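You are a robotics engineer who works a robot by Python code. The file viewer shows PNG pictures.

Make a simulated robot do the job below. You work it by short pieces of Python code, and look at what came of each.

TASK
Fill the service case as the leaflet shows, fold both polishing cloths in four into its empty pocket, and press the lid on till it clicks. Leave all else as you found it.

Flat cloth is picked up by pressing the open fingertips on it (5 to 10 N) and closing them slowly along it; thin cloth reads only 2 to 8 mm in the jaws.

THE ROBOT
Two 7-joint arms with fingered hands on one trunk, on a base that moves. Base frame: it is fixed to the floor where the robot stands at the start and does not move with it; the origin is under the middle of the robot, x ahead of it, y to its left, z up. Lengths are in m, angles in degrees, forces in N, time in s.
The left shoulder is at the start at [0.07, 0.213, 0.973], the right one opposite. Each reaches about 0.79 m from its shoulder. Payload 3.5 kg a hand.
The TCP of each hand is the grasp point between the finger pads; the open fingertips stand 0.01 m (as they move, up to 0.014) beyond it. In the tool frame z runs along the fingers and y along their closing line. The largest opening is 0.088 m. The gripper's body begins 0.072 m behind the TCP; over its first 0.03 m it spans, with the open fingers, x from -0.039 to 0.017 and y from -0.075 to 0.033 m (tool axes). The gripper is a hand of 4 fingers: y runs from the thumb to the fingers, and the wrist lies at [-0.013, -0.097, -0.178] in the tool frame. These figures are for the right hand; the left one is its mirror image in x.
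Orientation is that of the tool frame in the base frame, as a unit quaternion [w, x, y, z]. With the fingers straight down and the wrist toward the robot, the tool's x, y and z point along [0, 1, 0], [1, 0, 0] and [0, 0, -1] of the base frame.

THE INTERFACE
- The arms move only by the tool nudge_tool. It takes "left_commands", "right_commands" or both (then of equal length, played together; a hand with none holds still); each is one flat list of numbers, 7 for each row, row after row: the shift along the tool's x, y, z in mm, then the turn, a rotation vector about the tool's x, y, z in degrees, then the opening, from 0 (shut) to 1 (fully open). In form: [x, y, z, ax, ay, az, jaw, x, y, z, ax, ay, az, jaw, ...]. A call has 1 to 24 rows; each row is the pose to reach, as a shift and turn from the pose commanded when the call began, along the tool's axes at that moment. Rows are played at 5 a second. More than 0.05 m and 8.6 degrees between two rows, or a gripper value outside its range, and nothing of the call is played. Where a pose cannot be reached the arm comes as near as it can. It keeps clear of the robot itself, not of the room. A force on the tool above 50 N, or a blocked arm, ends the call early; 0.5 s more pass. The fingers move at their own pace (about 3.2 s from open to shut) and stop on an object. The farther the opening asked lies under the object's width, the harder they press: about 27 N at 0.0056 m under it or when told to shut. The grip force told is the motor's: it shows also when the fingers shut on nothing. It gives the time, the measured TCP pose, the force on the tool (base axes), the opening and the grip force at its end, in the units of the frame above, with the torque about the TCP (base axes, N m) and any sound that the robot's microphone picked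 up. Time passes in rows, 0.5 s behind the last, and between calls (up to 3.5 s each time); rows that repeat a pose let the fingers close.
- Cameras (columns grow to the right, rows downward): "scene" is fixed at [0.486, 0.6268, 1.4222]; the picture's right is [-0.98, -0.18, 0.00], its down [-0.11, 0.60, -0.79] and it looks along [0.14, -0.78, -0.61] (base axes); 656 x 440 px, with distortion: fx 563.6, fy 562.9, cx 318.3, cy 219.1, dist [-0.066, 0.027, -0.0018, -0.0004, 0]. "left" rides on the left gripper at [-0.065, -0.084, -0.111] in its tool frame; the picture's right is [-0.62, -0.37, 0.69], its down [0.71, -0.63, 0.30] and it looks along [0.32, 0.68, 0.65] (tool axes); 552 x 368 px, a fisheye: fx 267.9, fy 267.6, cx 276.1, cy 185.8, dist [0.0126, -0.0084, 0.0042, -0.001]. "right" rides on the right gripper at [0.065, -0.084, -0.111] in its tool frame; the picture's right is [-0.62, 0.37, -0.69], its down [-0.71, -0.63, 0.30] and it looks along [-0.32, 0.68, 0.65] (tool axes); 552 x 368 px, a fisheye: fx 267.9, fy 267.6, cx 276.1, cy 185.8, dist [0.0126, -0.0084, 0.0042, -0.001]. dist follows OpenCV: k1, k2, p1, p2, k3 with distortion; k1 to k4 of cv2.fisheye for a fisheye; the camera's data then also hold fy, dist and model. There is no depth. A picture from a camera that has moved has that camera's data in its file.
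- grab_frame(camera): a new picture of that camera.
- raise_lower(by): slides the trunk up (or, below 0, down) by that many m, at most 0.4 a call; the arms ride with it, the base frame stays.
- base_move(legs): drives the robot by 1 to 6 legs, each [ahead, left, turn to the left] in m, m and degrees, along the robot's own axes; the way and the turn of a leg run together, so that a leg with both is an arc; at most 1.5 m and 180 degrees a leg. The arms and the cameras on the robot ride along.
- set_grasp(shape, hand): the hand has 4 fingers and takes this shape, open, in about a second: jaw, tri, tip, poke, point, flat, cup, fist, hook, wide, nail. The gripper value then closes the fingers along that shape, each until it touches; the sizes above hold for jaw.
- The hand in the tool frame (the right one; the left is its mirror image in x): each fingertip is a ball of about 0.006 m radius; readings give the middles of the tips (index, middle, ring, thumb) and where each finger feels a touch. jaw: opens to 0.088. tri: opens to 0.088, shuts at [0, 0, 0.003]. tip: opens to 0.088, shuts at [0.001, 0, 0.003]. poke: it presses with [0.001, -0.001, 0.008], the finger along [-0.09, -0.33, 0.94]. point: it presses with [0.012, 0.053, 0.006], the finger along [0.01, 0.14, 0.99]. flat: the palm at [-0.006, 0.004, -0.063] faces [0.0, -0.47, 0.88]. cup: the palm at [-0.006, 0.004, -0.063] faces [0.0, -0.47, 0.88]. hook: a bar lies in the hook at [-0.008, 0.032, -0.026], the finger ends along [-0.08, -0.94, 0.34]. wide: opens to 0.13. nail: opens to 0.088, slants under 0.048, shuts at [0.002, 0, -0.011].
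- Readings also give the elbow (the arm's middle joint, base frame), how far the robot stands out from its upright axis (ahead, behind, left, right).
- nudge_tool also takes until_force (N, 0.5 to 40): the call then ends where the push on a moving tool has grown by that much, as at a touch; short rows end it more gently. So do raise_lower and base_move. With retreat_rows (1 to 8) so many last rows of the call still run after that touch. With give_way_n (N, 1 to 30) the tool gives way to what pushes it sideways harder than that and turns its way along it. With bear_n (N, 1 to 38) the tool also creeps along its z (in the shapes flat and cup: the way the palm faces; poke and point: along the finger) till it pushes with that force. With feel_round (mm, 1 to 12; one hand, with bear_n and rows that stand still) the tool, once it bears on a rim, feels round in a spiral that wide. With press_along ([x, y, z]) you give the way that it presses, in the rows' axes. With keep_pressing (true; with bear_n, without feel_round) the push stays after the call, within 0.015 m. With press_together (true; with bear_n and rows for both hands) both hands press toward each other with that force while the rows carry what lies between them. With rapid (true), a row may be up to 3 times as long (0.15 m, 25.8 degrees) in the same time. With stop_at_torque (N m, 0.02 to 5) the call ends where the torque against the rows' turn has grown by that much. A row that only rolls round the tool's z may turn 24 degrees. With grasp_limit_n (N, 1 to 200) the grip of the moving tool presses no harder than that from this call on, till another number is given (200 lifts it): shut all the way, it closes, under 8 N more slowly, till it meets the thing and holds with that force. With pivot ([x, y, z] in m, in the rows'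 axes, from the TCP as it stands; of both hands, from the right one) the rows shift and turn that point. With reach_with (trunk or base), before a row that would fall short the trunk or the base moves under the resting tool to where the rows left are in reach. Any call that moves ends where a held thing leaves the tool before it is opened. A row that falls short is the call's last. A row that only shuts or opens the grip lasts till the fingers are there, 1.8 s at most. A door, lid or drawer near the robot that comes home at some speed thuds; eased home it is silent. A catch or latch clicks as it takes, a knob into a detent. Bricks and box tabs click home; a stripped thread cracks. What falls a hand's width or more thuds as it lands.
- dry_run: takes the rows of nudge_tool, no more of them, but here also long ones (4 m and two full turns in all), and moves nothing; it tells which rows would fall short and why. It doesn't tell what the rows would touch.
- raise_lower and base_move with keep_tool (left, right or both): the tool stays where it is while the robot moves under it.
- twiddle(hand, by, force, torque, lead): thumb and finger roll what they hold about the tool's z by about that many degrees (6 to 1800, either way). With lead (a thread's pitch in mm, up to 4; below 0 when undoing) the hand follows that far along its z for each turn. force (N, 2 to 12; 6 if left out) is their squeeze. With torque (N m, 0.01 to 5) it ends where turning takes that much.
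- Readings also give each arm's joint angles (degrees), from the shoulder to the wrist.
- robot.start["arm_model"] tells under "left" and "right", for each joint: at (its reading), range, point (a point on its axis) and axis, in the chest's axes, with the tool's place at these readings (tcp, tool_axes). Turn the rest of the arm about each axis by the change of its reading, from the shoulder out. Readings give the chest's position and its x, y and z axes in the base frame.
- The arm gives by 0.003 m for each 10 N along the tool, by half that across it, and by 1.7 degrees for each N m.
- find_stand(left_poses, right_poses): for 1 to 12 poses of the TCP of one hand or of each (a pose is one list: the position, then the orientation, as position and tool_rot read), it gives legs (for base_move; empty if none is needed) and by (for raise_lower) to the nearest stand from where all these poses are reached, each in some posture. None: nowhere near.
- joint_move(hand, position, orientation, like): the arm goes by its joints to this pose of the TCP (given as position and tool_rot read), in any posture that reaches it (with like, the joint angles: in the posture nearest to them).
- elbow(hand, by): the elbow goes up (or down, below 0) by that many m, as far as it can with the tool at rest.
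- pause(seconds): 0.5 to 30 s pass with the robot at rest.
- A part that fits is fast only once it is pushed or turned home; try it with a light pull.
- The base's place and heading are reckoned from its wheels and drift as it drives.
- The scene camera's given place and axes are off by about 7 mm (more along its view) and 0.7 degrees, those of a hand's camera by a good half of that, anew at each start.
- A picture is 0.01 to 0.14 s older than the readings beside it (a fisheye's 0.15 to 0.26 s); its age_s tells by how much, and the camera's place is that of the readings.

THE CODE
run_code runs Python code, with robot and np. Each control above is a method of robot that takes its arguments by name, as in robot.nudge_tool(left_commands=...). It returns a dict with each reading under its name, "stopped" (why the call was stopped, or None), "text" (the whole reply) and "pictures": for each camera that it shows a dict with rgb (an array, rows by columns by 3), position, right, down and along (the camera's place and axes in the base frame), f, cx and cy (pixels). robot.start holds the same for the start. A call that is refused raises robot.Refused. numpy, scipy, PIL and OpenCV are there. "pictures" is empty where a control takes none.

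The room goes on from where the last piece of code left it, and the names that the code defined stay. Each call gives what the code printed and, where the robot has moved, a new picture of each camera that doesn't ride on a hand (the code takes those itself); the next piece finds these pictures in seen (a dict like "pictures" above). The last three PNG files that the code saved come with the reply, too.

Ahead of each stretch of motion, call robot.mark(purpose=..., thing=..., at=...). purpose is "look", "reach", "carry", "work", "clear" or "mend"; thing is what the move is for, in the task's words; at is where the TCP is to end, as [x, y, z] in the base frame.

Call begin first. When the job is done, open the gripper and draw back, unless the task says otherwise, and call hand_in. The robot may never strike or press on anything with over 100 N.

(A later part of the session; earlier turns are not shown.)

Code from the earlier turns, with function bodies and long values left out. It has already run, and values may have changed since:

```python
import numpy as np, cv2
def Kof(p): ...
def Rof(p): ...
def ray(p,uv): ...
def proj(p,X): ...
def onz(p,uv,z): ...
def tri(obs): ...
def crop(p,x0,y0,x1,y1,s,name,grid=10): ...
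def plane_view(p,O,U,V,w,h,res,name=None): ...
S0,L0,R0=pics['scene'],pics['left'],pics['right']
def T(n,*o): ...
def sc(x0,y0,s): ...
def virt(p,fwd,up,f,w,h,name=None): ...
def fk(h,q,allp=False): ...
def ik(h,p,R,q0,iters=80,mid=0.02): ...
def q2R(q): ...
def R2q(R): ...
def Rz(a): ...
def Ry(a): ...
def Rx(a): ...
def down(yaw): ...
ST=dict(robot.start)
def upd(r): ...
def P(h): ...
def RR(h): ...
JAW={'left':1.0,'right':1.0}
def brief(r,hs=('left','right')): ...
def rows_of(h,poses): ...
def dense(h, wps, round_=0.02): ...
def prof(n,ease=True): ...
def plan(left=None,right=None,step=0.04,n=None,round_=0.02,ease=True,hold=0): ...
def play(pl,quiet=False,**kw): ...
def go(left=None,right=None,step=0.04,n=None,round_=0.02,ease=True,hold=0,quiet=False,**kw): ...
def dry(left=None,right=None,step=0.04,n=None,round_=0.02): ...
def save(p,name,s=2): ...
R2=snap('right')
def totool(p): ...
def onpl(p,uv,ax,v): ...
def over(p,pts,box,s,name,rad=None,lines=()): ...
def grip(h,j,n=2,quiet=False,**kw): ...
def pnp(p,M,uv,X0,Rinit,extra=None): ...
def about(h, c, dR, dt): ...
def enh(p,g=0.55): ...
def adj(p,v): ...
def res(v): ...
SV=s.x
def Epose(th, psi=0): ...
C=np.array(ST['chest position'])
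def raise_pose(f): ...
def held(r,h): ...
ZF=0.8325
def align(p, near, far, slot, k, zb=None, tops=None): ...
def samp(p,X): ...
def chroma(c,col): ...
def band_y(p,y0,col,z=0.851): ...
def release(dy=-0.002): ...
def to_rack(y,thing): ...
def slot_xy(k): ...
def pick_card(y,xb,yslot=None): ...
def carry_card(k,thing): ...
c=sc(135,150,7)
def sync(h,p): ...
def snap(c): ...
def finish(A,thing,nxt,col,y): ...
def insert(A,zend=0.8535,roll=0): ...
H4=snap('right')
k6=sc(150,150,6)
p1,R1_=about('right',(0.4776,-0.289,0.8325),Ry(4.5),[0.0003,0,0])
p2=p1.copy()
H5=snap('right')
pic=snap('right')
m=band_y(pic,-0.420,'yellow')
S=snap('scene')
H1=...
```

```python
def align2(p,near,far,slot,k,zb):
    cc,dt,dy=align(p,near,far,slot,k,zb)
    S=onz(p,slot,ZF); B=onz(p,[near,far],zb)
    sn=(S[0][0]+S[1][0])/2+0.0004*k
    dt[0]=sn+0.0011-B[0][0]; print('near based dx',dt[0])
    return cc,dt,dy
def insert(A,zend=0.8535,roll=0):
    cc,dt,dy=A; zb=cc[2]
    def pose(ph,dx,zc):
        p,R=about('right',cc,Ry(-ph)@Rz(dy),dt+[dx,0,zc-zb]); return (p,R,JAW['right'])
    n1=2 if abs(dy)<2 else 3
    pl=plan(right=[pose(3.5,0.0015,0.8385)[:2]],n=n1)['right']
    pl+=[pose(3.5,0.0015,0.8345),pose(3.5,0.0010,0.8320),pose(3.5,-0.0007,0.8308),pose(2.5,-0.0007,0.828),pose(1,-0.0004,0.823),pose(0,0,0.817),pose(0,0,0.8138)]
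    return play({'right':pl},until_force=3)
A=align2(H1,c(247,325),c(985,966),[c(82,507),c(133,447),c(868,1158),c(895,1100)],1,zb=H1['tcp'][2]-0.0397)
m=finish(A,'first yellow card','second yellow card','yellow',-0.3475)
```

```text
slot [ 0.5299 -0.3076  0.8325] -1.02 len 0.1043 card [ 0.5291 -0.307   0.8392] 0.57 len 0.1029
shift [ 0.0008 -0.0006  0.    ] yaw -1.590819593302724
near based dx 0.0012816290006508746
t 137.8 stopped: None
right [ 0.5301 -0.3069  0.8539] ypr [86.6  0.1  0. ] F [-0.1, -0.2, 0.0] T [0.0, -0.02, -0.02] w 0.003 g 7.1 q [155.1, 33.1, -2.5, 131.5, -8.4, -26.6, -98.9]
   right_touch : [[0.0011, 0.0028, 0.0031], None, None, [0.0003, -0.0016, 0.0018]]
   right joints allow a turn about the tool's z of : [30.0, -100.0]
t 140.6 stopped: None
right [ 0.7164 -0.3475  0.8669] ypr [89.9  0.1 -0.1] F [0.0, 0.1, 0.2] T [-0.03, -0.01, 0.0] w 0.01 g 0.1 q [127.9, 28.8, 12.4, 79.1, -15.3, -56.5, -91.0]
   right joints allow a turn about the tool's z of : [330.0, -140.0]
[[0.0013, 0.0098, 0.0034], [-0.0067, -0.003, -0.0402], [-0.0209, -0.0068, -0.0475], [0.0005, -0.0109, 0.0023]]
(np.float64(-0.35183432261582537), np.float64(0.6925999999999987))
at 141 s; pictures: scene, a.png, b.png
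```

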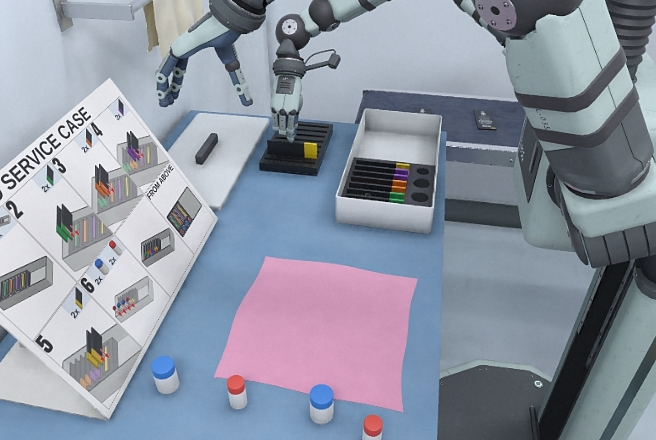

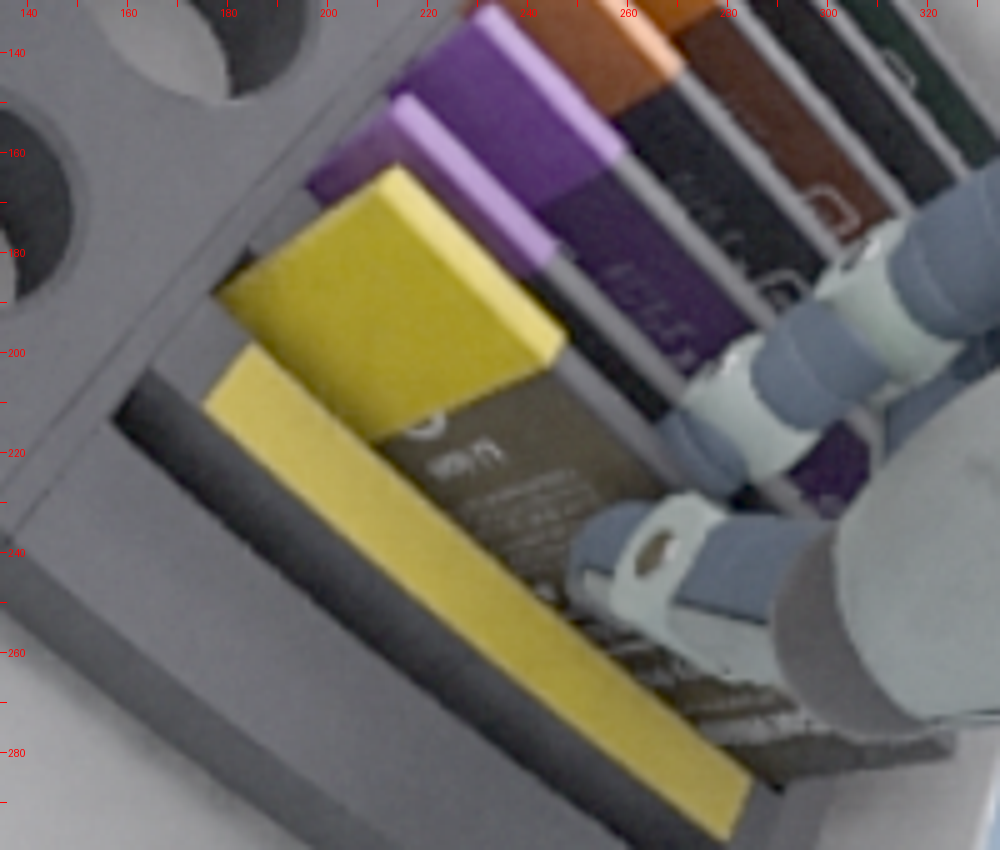

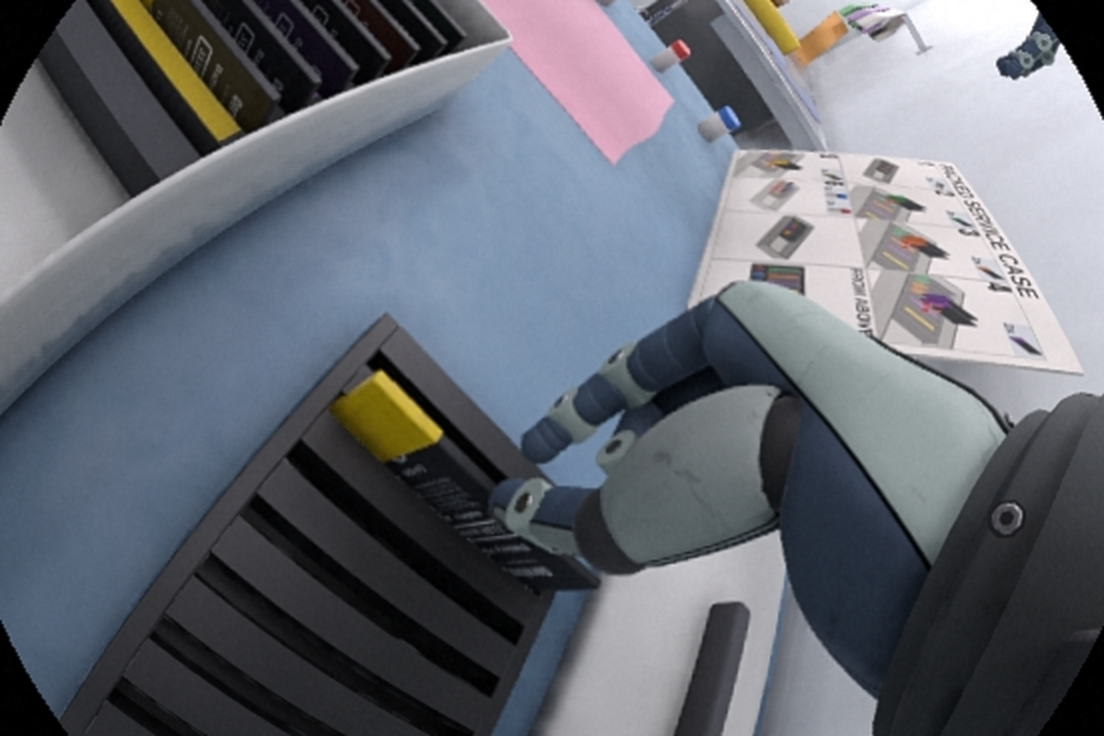

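```python
if pick_card(m[0],m[1]-0.0007,-0.351): H1=carry_card(7,'second yellow card')
```

```text
t 142.3 stopped: None
right [ 0.7181 -0.3514  0.845 ] ypr [89.5 -0.3 -0. ] F [0.0, 0.0, 0.4] T [-0.03, 0.0, 0.01] w 0.01 g 0.0 q [125.2, 29.1, 12.0, 78.6, -16.2, -54.3, -92.2]
   right joints allow a turn about the tool's z of : [330.0, -140.0]
t 143.6 stopped: None
right [ 0.7172 -0.3505  0.8454] ypr [89.7  0.1  0. ] F [0.0, 0.1, 0.5] T [-0.05, -0.03, -0.02] w 0.0033 g 6.6 q [125.0, 29.0, 12.1, 78.4, -16.2, -54.8, -92.1]
   left_mean force : [0.11, 0.05, -0.04]
   right_mean force : [-0.05, 0.06, 0.61]
   right_touch : [[0.0012, 0.0033, 0.0028], None, None, [0.0, -0.0005, 0.0027]]
   right joints allow a turn about the tool's z of : [330.0, -140.0]
[[0.0011, 0.0072, 0.0034], [-0.0071, -0.0028, -0.0436], [-0.0213, -0.006, -0.0511], [-0.0007, -0.0064, 0.0022]]
t 146.5 stopped: None
right [ 0.5282 -0.326   0.8801] ypr [88.2  0.3 -0.1] F [-0.1, 0.1, -0.3] T [-0.03, -0.03, -0.02] w 0.0033 g 7.1 q [161.7, 33.3, -6.2, 130.2, -8.1, -34.5, -99.7]
   right_touch : [[0.0022, 0.0024, 0.0029], None, None, [0.0011, -0.0008, 0.0022]]
   right joints allow a turn about the tool's z of : [30.0, -100.0]
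[[0.0018, 0.007, 0.0031], [-0.0069, -0.0022, -0.0506], [-0.021, -0.0039, -0.0552], [-0.0007, -0.0064, 0.0022]]
at 146 s; pictures: scene, b.png
```

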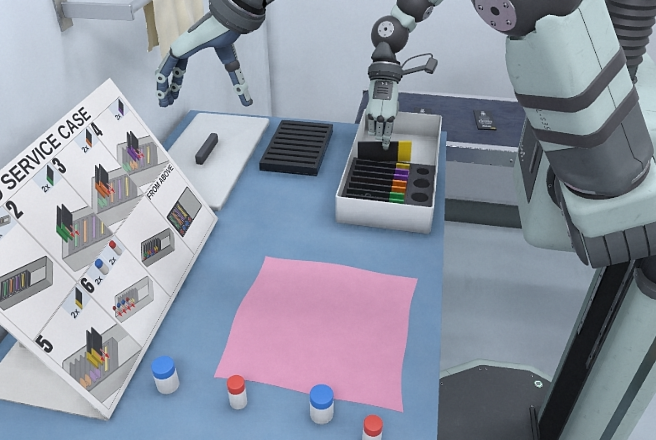

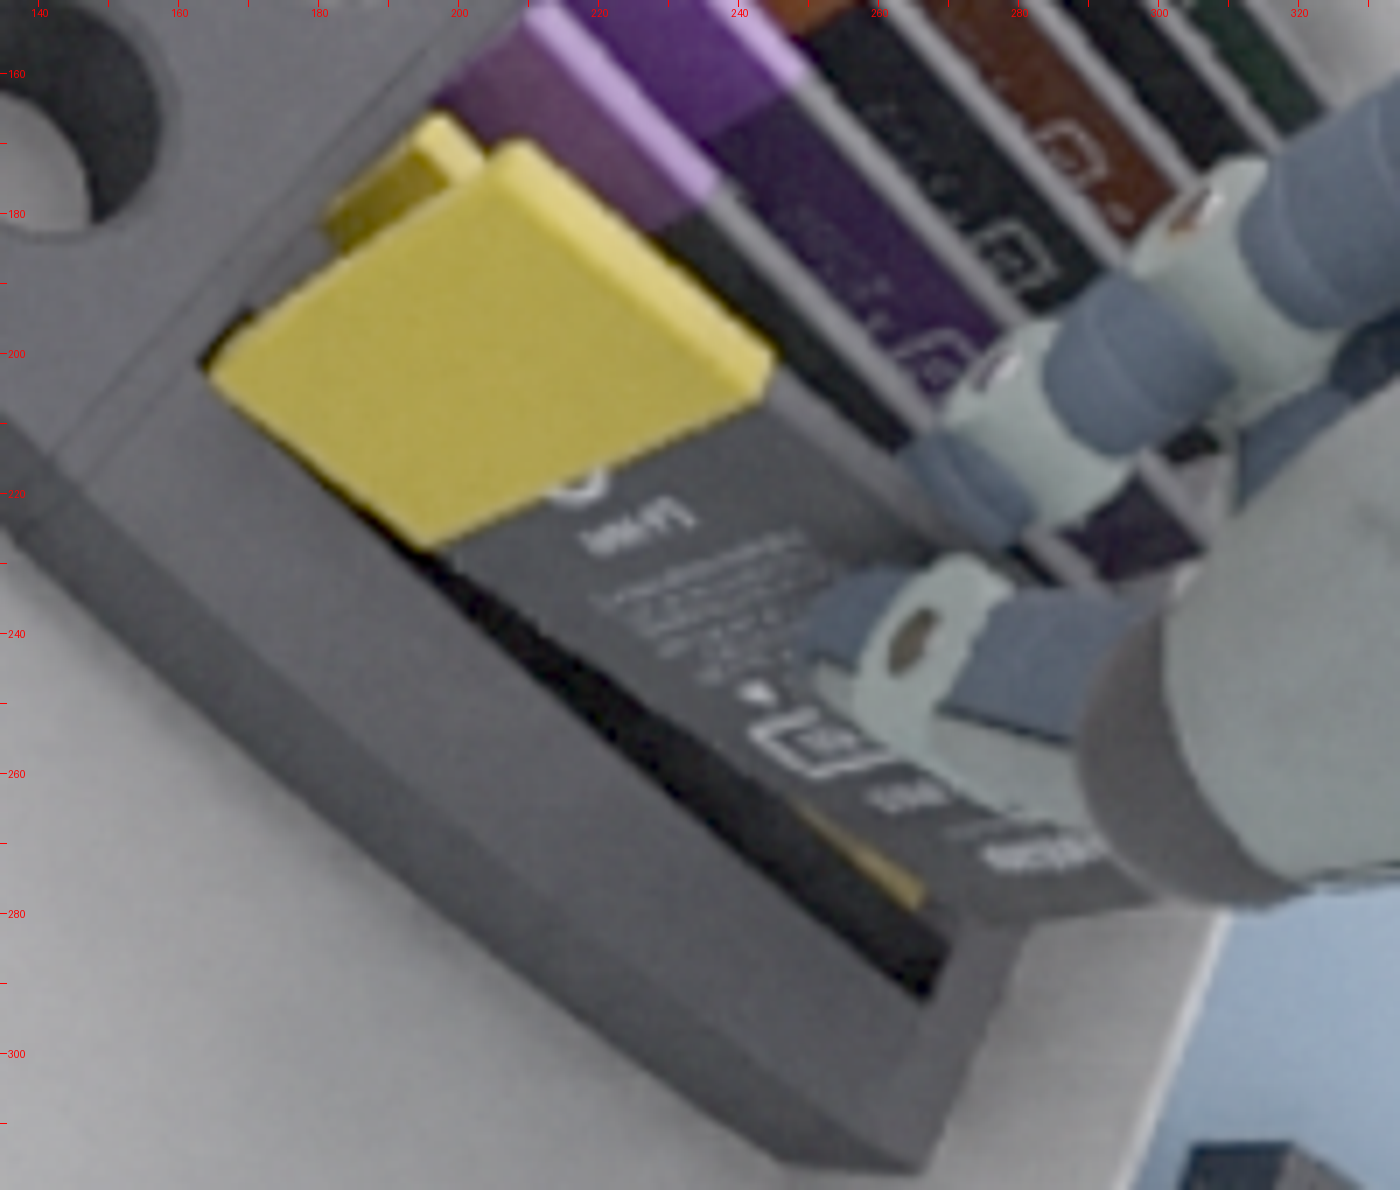

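```python
A=align2(H1,c(208,375),c(990,925),[c(195,362),c(247,305),c(928,1005),c(953,945)],0,zb=H1['tcp'][2]-0.0397)
p,R=about('right',A[0],Rz(A[2]),A[1]+[0,0,-0.002])
r=go(right=[(p,R)],n=3,until_force=2.5)
H2=snap('right'); crop(enh(H2),135,150,335,320,7,'b.png')
```

```text
slot [ 0.5282 -0.3282  0.8325] -0.71 len 0.1039 card [ 0.5272 -0.3277  0.8401] 6.35 len 0.1016
shift [ 0.001  -0.0005  0.    ] yaw -7.062501460797641
near based dx 0.00038374116250405876
t 147.6 stopped: None
right [ 0.5294 -0.3258  0.8782] ypr [81.2  0.2  0.2] F [-0.3, 0.0, -0.1] T [-0.02, -0.04, -0.02] w 0.0037 g 7.4 q [163.4, 35.3, -7.0, 132.6, -6.5, -29.2, -95.4]
   right_touch : [[0.0019, 0.0025, 0.0028], None, None, [0.0012, -0.0014, 0.0031]]
   right joints allow a turn about the tool's z of : [30.0, -100.0]
at 148 s; pictures: scene, b.png
```

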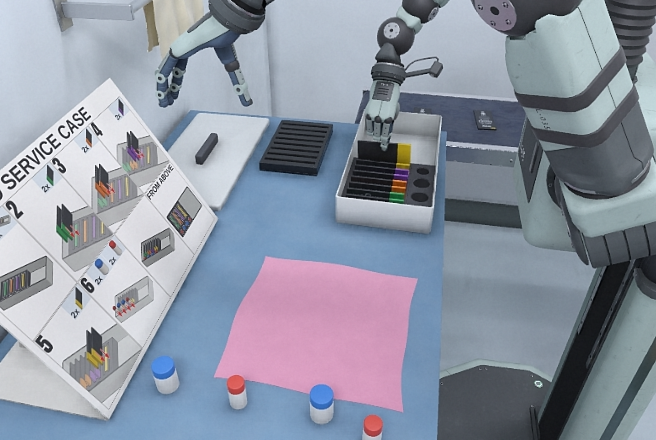

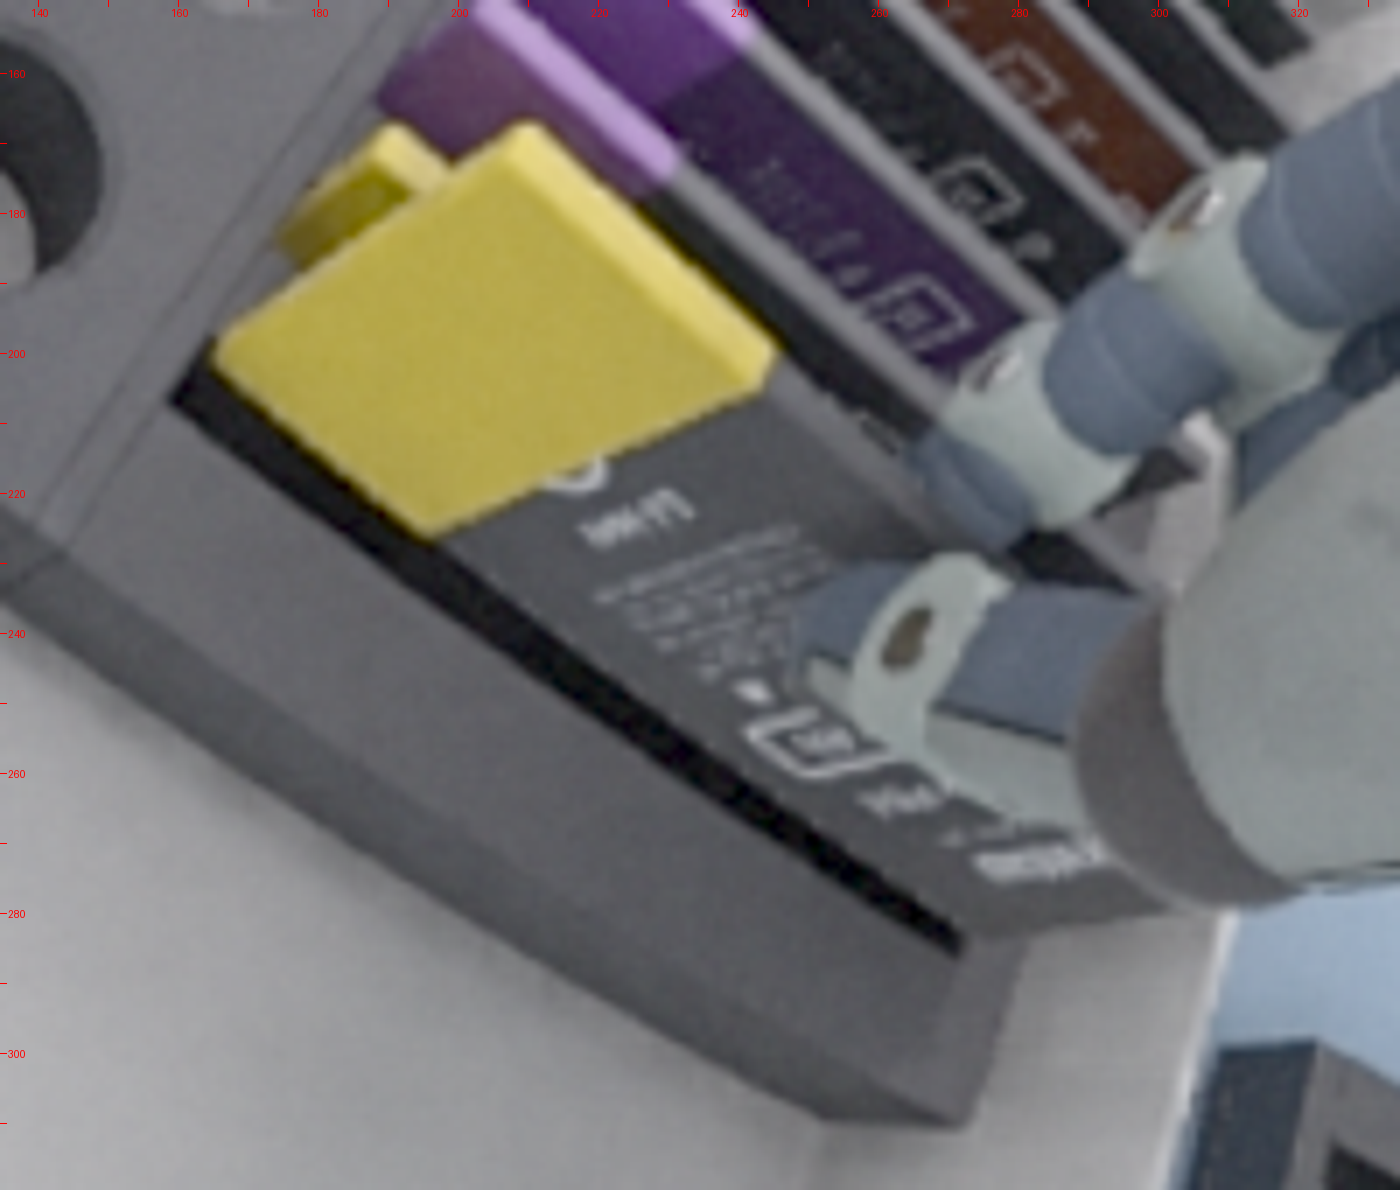

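```python
A=align2(H2,c(213,358),c(985,938),[c(168,403),c(217,338),c(960,960),c(985,897)],0,zb=H2['tcp'][2]-0.0397)
m=finish(A,'second yellow card',None,None,None)
print(P('right'))
```

```text
slot [ 0.5294 -0.3275  0.8325] -1.25 len 0.1047 card [ 0.5282 -0.3272  0.8382] -2.56 len 0.102
shift [ 0.0012 -0.0003  0.    ] yaw 1.3159951605888154
near based dx 0.0010542043393962919
t 149.9 stopped: None
right [ 0.5308 -0.3269  0.8535] ypr [82.4  0.2  0. ] F [-0.5, 0.2, 0.0] T [-0.03, -0.06, -0.02] w 0.0037 g 6.8 q [157.7, 35.7, -6.4, 131.6, -7.2, -26.4, -99.1]
   right_touch : [[0.0021, 0.0033, 0.0028], None, None, [0.002, -0.0007, 0.003]]
   right joints allow a turn about the tool's z of : [30.0, -100.0]
[ 0.5309 -0.3288  0.8537]
at 151 s; pictures: scene, a.png
```

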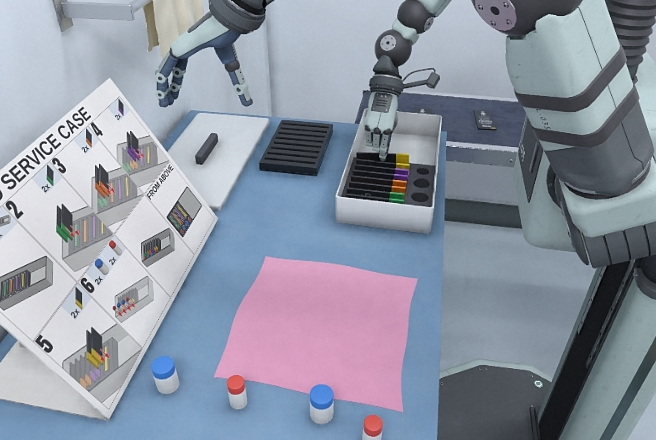

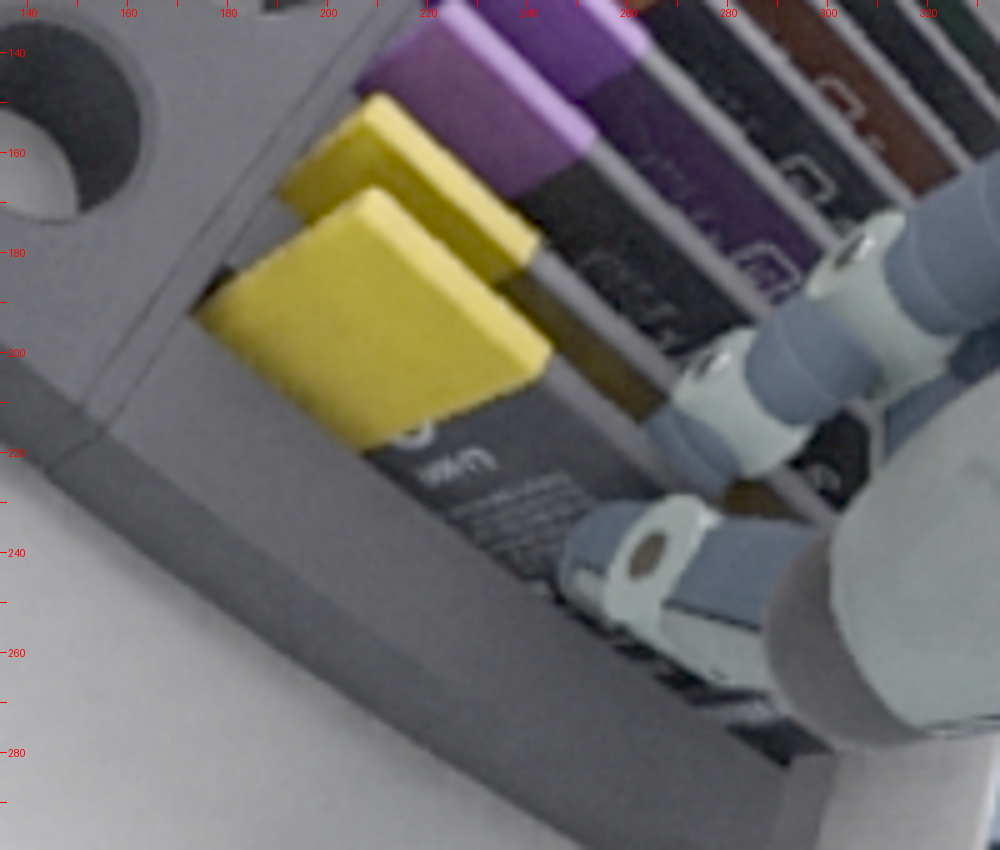

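```python
Rn=snap('right'); Ln=snap('left'); Sn=adj(snap('scene'),SV)
plane_view(enh(R2),[0.48,-0.165,0.8325],[0,-1,0],[-1,0,0],0.19,0.06,0.00015,'a.png')
s5=sc(130,340,5)
tops=[s5(165,125),s5(528,210),s5(958,270),s5(1215,413)]
r2=sc(100,0,4)
rt=[r2(1030,358),r2(950,240),r2(853,118),r2(803,41)]
for t,u in zip(tops,rt): T('top',(S0,t),(R2,u))
print('bottom front',onz(S0,[s5(186,270),s5(540,347),s5(958,421)],0.799))
for z in (0.845,0.85): print(z,onz(S0,tops,z), 'diam',[np.linalg.norm(np.diff(onz(S0,[s5(*a),s5(*b_)],z),axis=0)).round(4) for a,b_ in (((108,130),(220,118)),((485,212),(572,208)),((900,270),(1016,270)),((1168,412),(1263,416)))])
save(Ln,'b.png')
```

```text
top [0.7545 0.2264 0.8508] [array([1.4, 0.8]), array([0.6, 0.4])]
top [0.6563 0.2337 0.8503] [array([2.7, 0.9]), array([1. , 0.8])]
top [0.5499 0.2298 0.8485] [array([3.5, 0.5]), array([1.1, 1.1])]
top [0.4844 0.2563 0.8474] [array([4.6, 0.1]), array([1.1, 1.4])]
bottom front [[0.7578 0.2325 0.799 ]
 [0.6603 0.2376 0.799 ]
 [0.5523 0.2393 0.799 ]]
0.845 [[0.7595 0.2216 0.845 ]
 [0.6615 0.2294 0.845 ]
 [0.5546 0.2275 0.845 ]
 [0.4895 0.2555 0.845 ]] diam [np.float64(0.028), np.float64(0.0213), np.float64(0.0279), np.float64(0.0218)]
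0.85 [[0.7571 0.2251 0.85  ]
 [0.66   0.2328 0.85  ]
 [0.554  0.2309 0.85  ]
 [0.4895 0.2588 0.85  ]] diam [np.float64(0.0278), np.float64(0.0211), np.float64(0.0277), np.float64(0.0216)]
at 151 s; pictures: a.png, b.png
```

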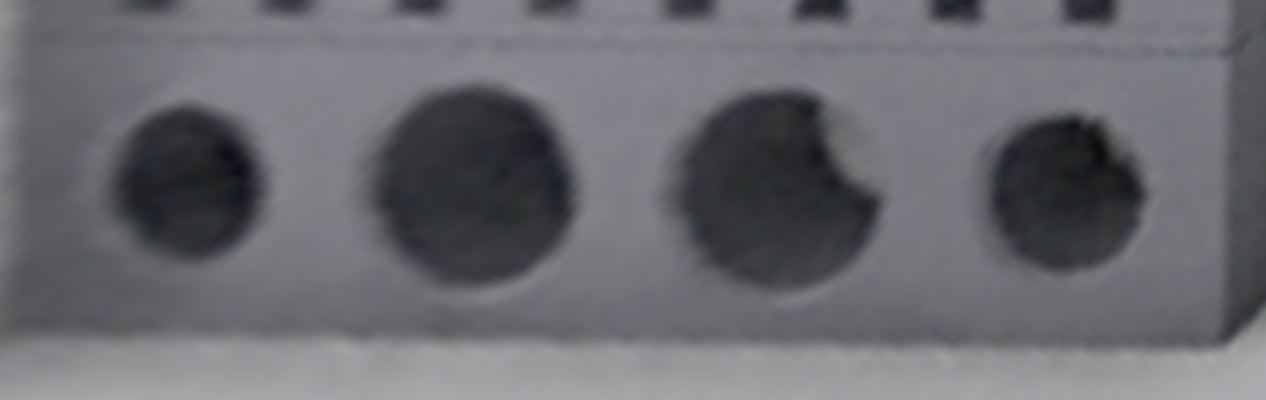

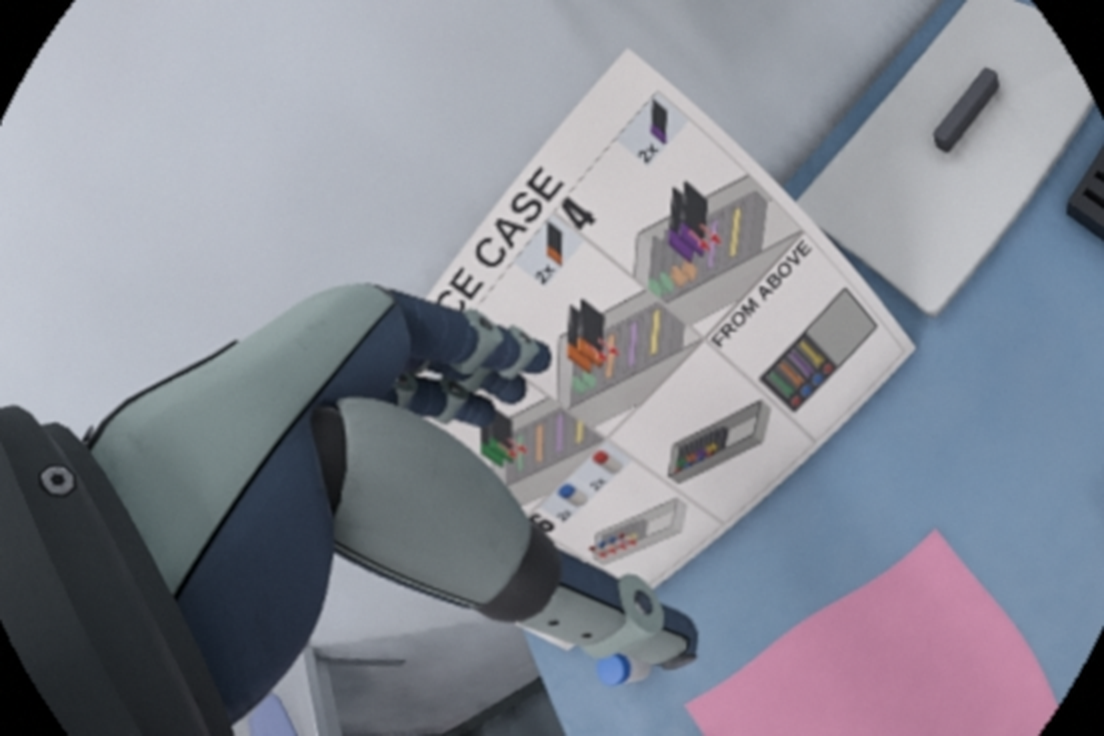

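```python
BOT={'blue far':(0.7555,0.2255),'red far':(0.658,0.233),'blue near':(0.552,0.230),'red near':(0.487,0.257)}
HOLE=[(0.4522,-0.1924),(0.4515,-0.2362),(0.4512,-0.2816),(0.4507,-0.3245)]
q0=np.array(ST['left_joint angles'])
for nm,(x,y) in BOT.items():
    for yaw in (20,0,-20,-45):
        q,e,a=ik('left',np.array((x,y,0.845))-C,down(yaw),q0); print(nm,yaw,np.round(q),round(e,4),fk('left',q,True)[2][3]+C)
for x,y in (HOLE[0],HOLE[3]):
    for yaw in (-60,-75,-90):
        q,e,a=ik('left',np.array((x,y,0.89))-C,down(yaw),q0); print(y,yaw,np.round(q),round(e,4),fk('left',q,True)[2][3]+C)
dry(left=[((0.658,0.233,0.90),down(-20)),((0.658,0.233,0.845),),((0.658,0.233,0.92),),((0.4507,-0.3245,0.92),down(-90)),((0.4507,-0.3245,0.86),)],right=[((0.531,-0.329,0.90),),((0.56,-0.49,0.92),down(90)),((0.56,-0.491,0.92),),((0.56,-0.492,0.92),)],n=24)
```

```text
blue far 20 [127.  44.  36.  95.  46.  10. -24.] 0.0 [0.439  0.2848 1.1706]
blue far 0 [125.  54.  42.  93.  40.   4. -52.] 0.0 [0.4164 0.317  1.1442]
blue far -20 [124.  55.  40.  88.  33. -11. -72.] 0.0 [0.4117 0.3227 1.1383]
blue far -45 [124.  49.  29.  76.  18. -36. -88.] 0.0 [0.4313 0.3037 1.1478]
red far 20 [135.  64.  40. 119.  61.  22. -23.] 0.0 [0.3671 0.347  1.1422]
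red far 0 [125.  76.  56. 116.  57.  15. -55.] 0.0 [0.3336 0.3713 1.0934]
red far -20 [122.  79.  59. 110.  52.   1. -80.] 0.0 [0.3229 0.3756 1.083 ]
red far -45 [ 127.   75.   50.   99.   48.  -21. -104.] 0.0 [0.3387 0.369  1.0982]
blue near 20 [135.  85.  54. 143.  83.  26. -15.] 0.0036 [0.2965 0.3816 1.0781]
blue near 0 [107.  97.  84. 139.  71.  18. -51.] 0.0 [0.2445 0.3865 1.0488]
blue near -20 [107. 100.  83. 132.  63.   3. -78.] 0.0 [0.2265 0.3856 1.0431]
blue near -45 [ 109.   97.   80.  121.   63.  -15. -105.] 0.0 [0.242  0.3864 1.046 ]
red near 20 [ 74. 108. 115. 143.  75.  22. -27.] 0.0469 [0.1887 0.3791 1.0824]
red near 0 [ 86. 116. 102. 143.  61.  11. -61.] 0.0148 [0.1472 0.3685 1.0657]
red near -20 [ 91. 117.  97. 138.  59.  -4. -86.] 0.0 [0.1422 0.3669 1.0557]
red near -45 [  88.  111.   98.  128.   61.  -21. -111.] 0.0 [0.1673 0.3752 1.0596]
-0.1924 -60 [127.   9.  81. 140.  49.  14. -16.] 0.0 [0.4864 0.1097 1.2295]
-0.1924 -75 [122.  16.  79. 137.  42.   8. -39.] 0.0 [0.4977 0.1426 1.2055]
-0.1924 -90 [120.  19.  77. 133.  35.  -1. -59.] 0.0 [0.5015 0.1583 1.1924]
-0.3245 -60 [125. -14.  85. 113.  52.  10. -17.] 0.0 [ 0.4791 -0.0102  1.2106]
-0.3245 -75 [119.  -9.  84. 112.  45.   6. -38.] 0.0 [0.4993 0.0142 1.1924]
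-0.3245 -90 [117.  -7.  82. 109.  39.  -2. -56.] 0.0 [0.5092 0.0281 1.1805]
every row is in reach
left fingertips at the last pose, as now bent (base frame): [[0.446, -0.373, 0.858], [0.46, -0.374, 0.857], [0.474, -0.374, 0.86], [0.451, -0.274, 0.859]]
right fingertips at the last pose, as now bent (base frame): [[0.558, -0.483, 0.917], [0.567, -0.494, 0.97], [0.581, -0.496, 0.975], [0.559, -0.5, 0.918]]
at 151 s; pictures: scene
```

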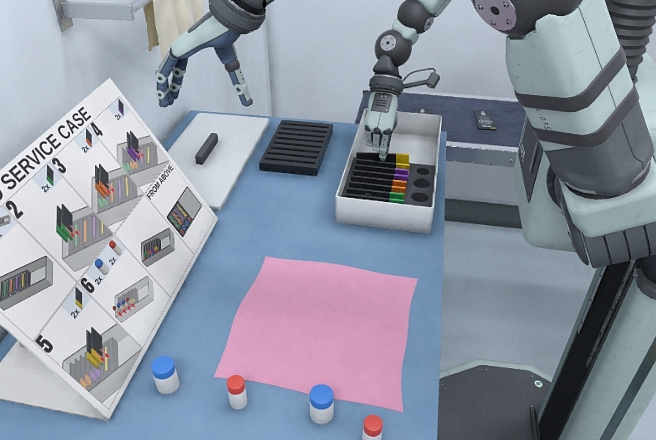

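```python
robot.mark(purpose='reach',thing='first red bottle',at=[0.658,0.233,0.843])
r=upd(robot.set_grasp(shape='tri',hand='left')); JAW['left']=1.0; print(ST['left_fingertips'])
p=P('right')
pr=plan(right=[(p+[0,0,0.045],),((0.56,-0.49,0.915),down(90))],n=11,round_=0.015)
pl=plan(left=[((0.66,0.225,0.94),down(-20),0.044/0.088),((0.658,0.233,0.882),)],n=11,round_=0.03)
r=play({**pl,**pr}); print(ST['left_fingertips'])
L2=snap('left'); save(L2,'a.png'); Rw=snap('right'); save(Rw,'b.png')
```

```text
[[-0.0076, 0.0487, 0.0023], [0.007, 0.0502, 0.0034], [0.0222, -0.0058, -0.0432], [-0.0004, -0.0495, 0.0006]]
t 154.8 stopped: None
left [0.6584 0.234  0.8817] ypr [-20.   -0.   -0.3] F [0.1, 0.0, -0.1] T [0.0, -0.01, 0.0] w 0.0429 g 0.0 q [154.8, 71.6, 24.8, 110.9, 45.6, -6.2, -73.2]
right [ 0.56   -0.4903  0.915 ] ypr [89.8 -0.   0.1] F [-0.3, 0.0, 0.6] T [-0.04, -0.04, -0.03] w 0.0104 g 0.0 q [164.7, 39.3, -23.2, 103.4, -8.7, -64.4, -114.3]
   left joints allow a turn about the tool's z of : [190.0, -260.0]
   right joints allow a turn about the tool's z of : [140.0, -100.0]
[[-0.007, 0.028, 0.0022], [0.0068, 0.0283, 0.0027], [0.0211, -0.0057, -0.0458], [0.0005, -0.0282, 0.0021]]
at 155 s; pictures: scene, a.png, b.png
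```

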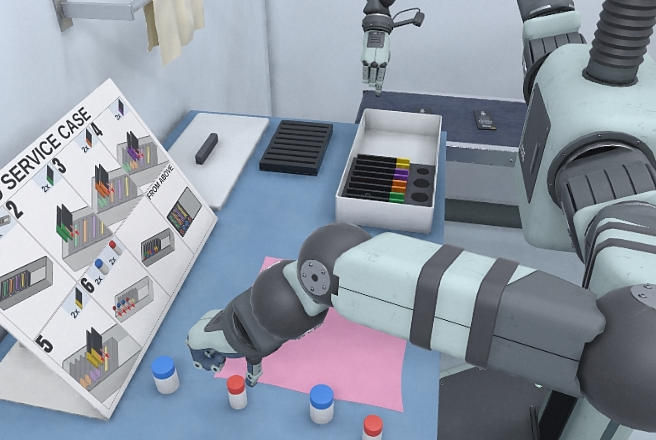

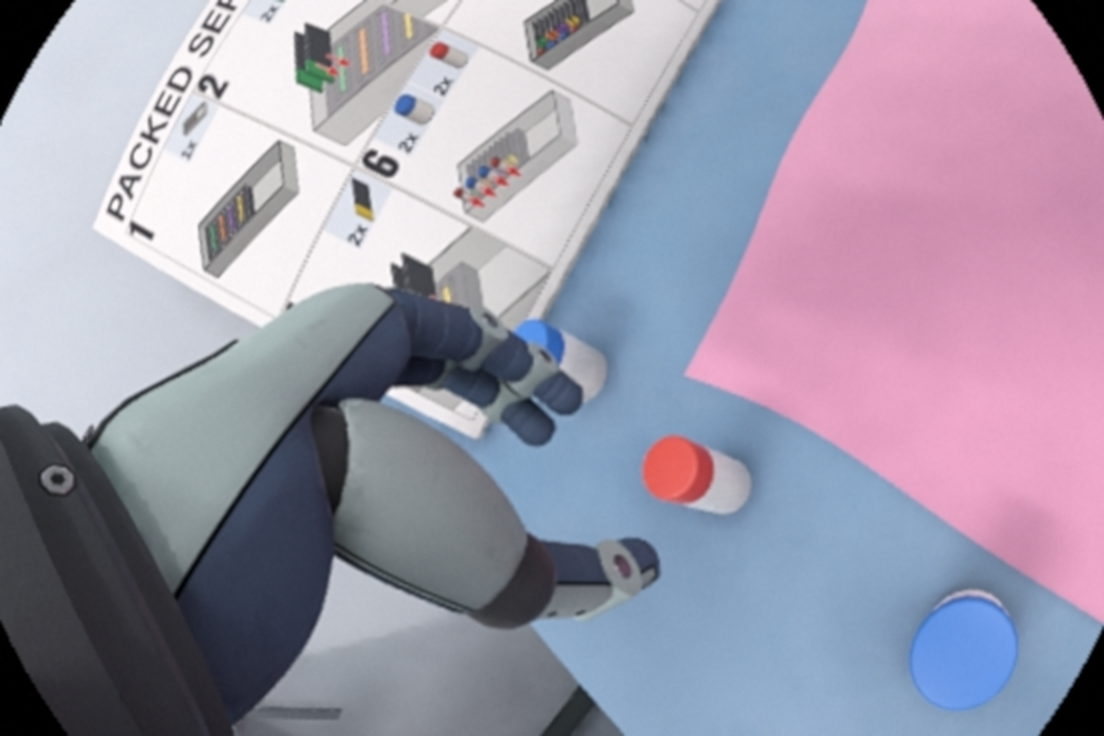

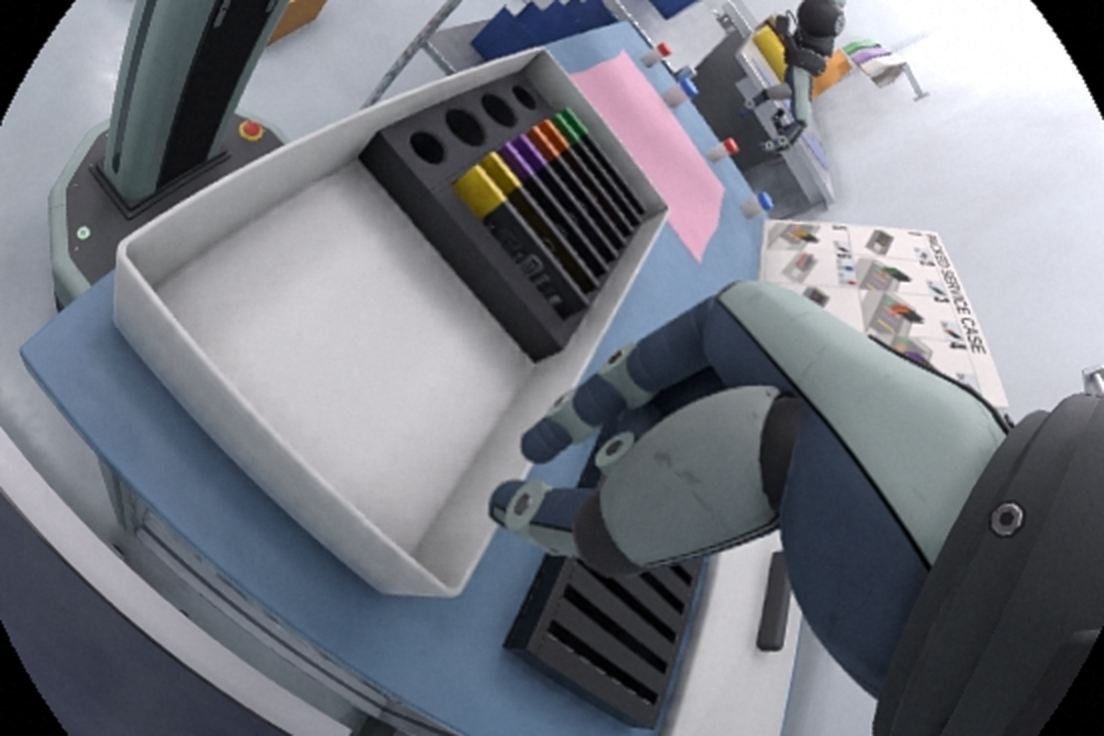

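```python
tl=totool(L2); over(tl,L2['tips'][[0,1,3]],(235,150,395,310),7,'a.png',0.006)
print('near blue',tri([(L2,(481.8,326.5)),(S0,tops[2])]),'red',tri([(L2,(335,234)),(S0,tops[1])]),'far blue', tri([(Ln,(305,334.5)),(S0,tops[0])]))
print('pink corner',tri([(L2,(342.5,187.5)),(S0,s5(420,186))]),tri([(Ln,(343,352)),(L2,(342.5,187.5))]))
for z in (0.845,0.85): print(z,onz(L2,[(335,234),(481.8,326.5)],z))
```

```text
near blue (array([0.5514, 0.2232, 0.8402]), [array([-6.5, -2.2]), array([ 3.1, -0.2])]) red (array([0.6626, 0.2241, 0.8357]), [array([-1.6, -1.9]), array([1., 1.])]) far blue (array([0.7581, 0.2202, 0.8428]), [array([-0.9, -0.9]), array([1.7, 0.4])])
pink corner (array([0.7081, 0.1907, 0.7908]), [array([-0.6, -0.8]), array([0.4, 0.6])]) (array([0.6985, 0.1923, 0.8036]), [array([0.5, 0.1]), array([-0.9,  0.2])])
0.845 [[0.6546 0.2232 0.845 ]
 [0.548  0.2217 0.845 ]]
0.85 [[0.6513 0.2225 0.85  ]
 [0.5484 0.221  0.85  ]]
at 155 s; pictures: a.png
```

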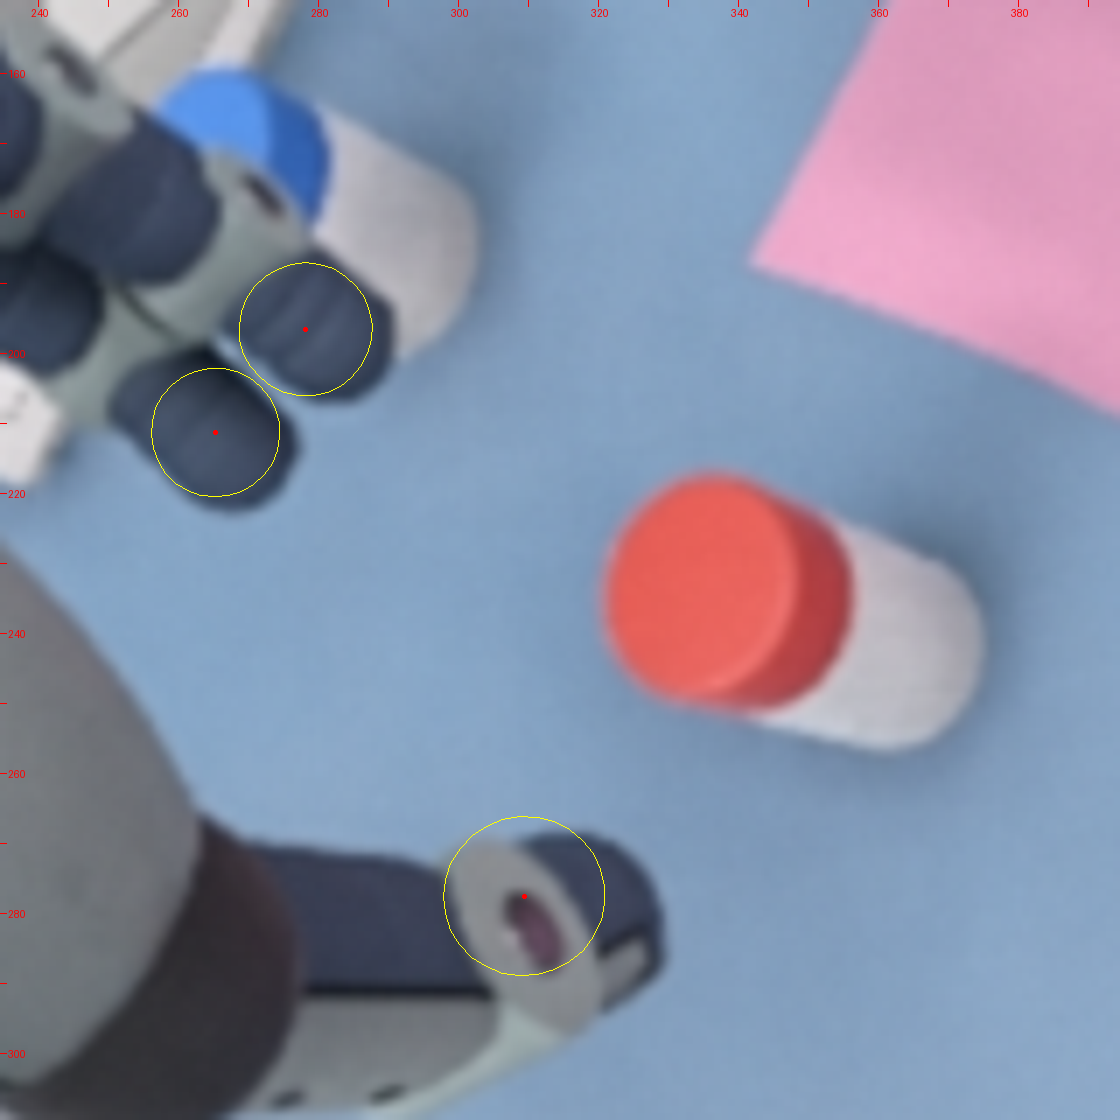

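```python
crop(R0,200,130,552,340,4,'a.png'); crop(L0,0,130,352,340,4,'b.png')
```

```text
at 155 s; pictures: a.png, b.png
```

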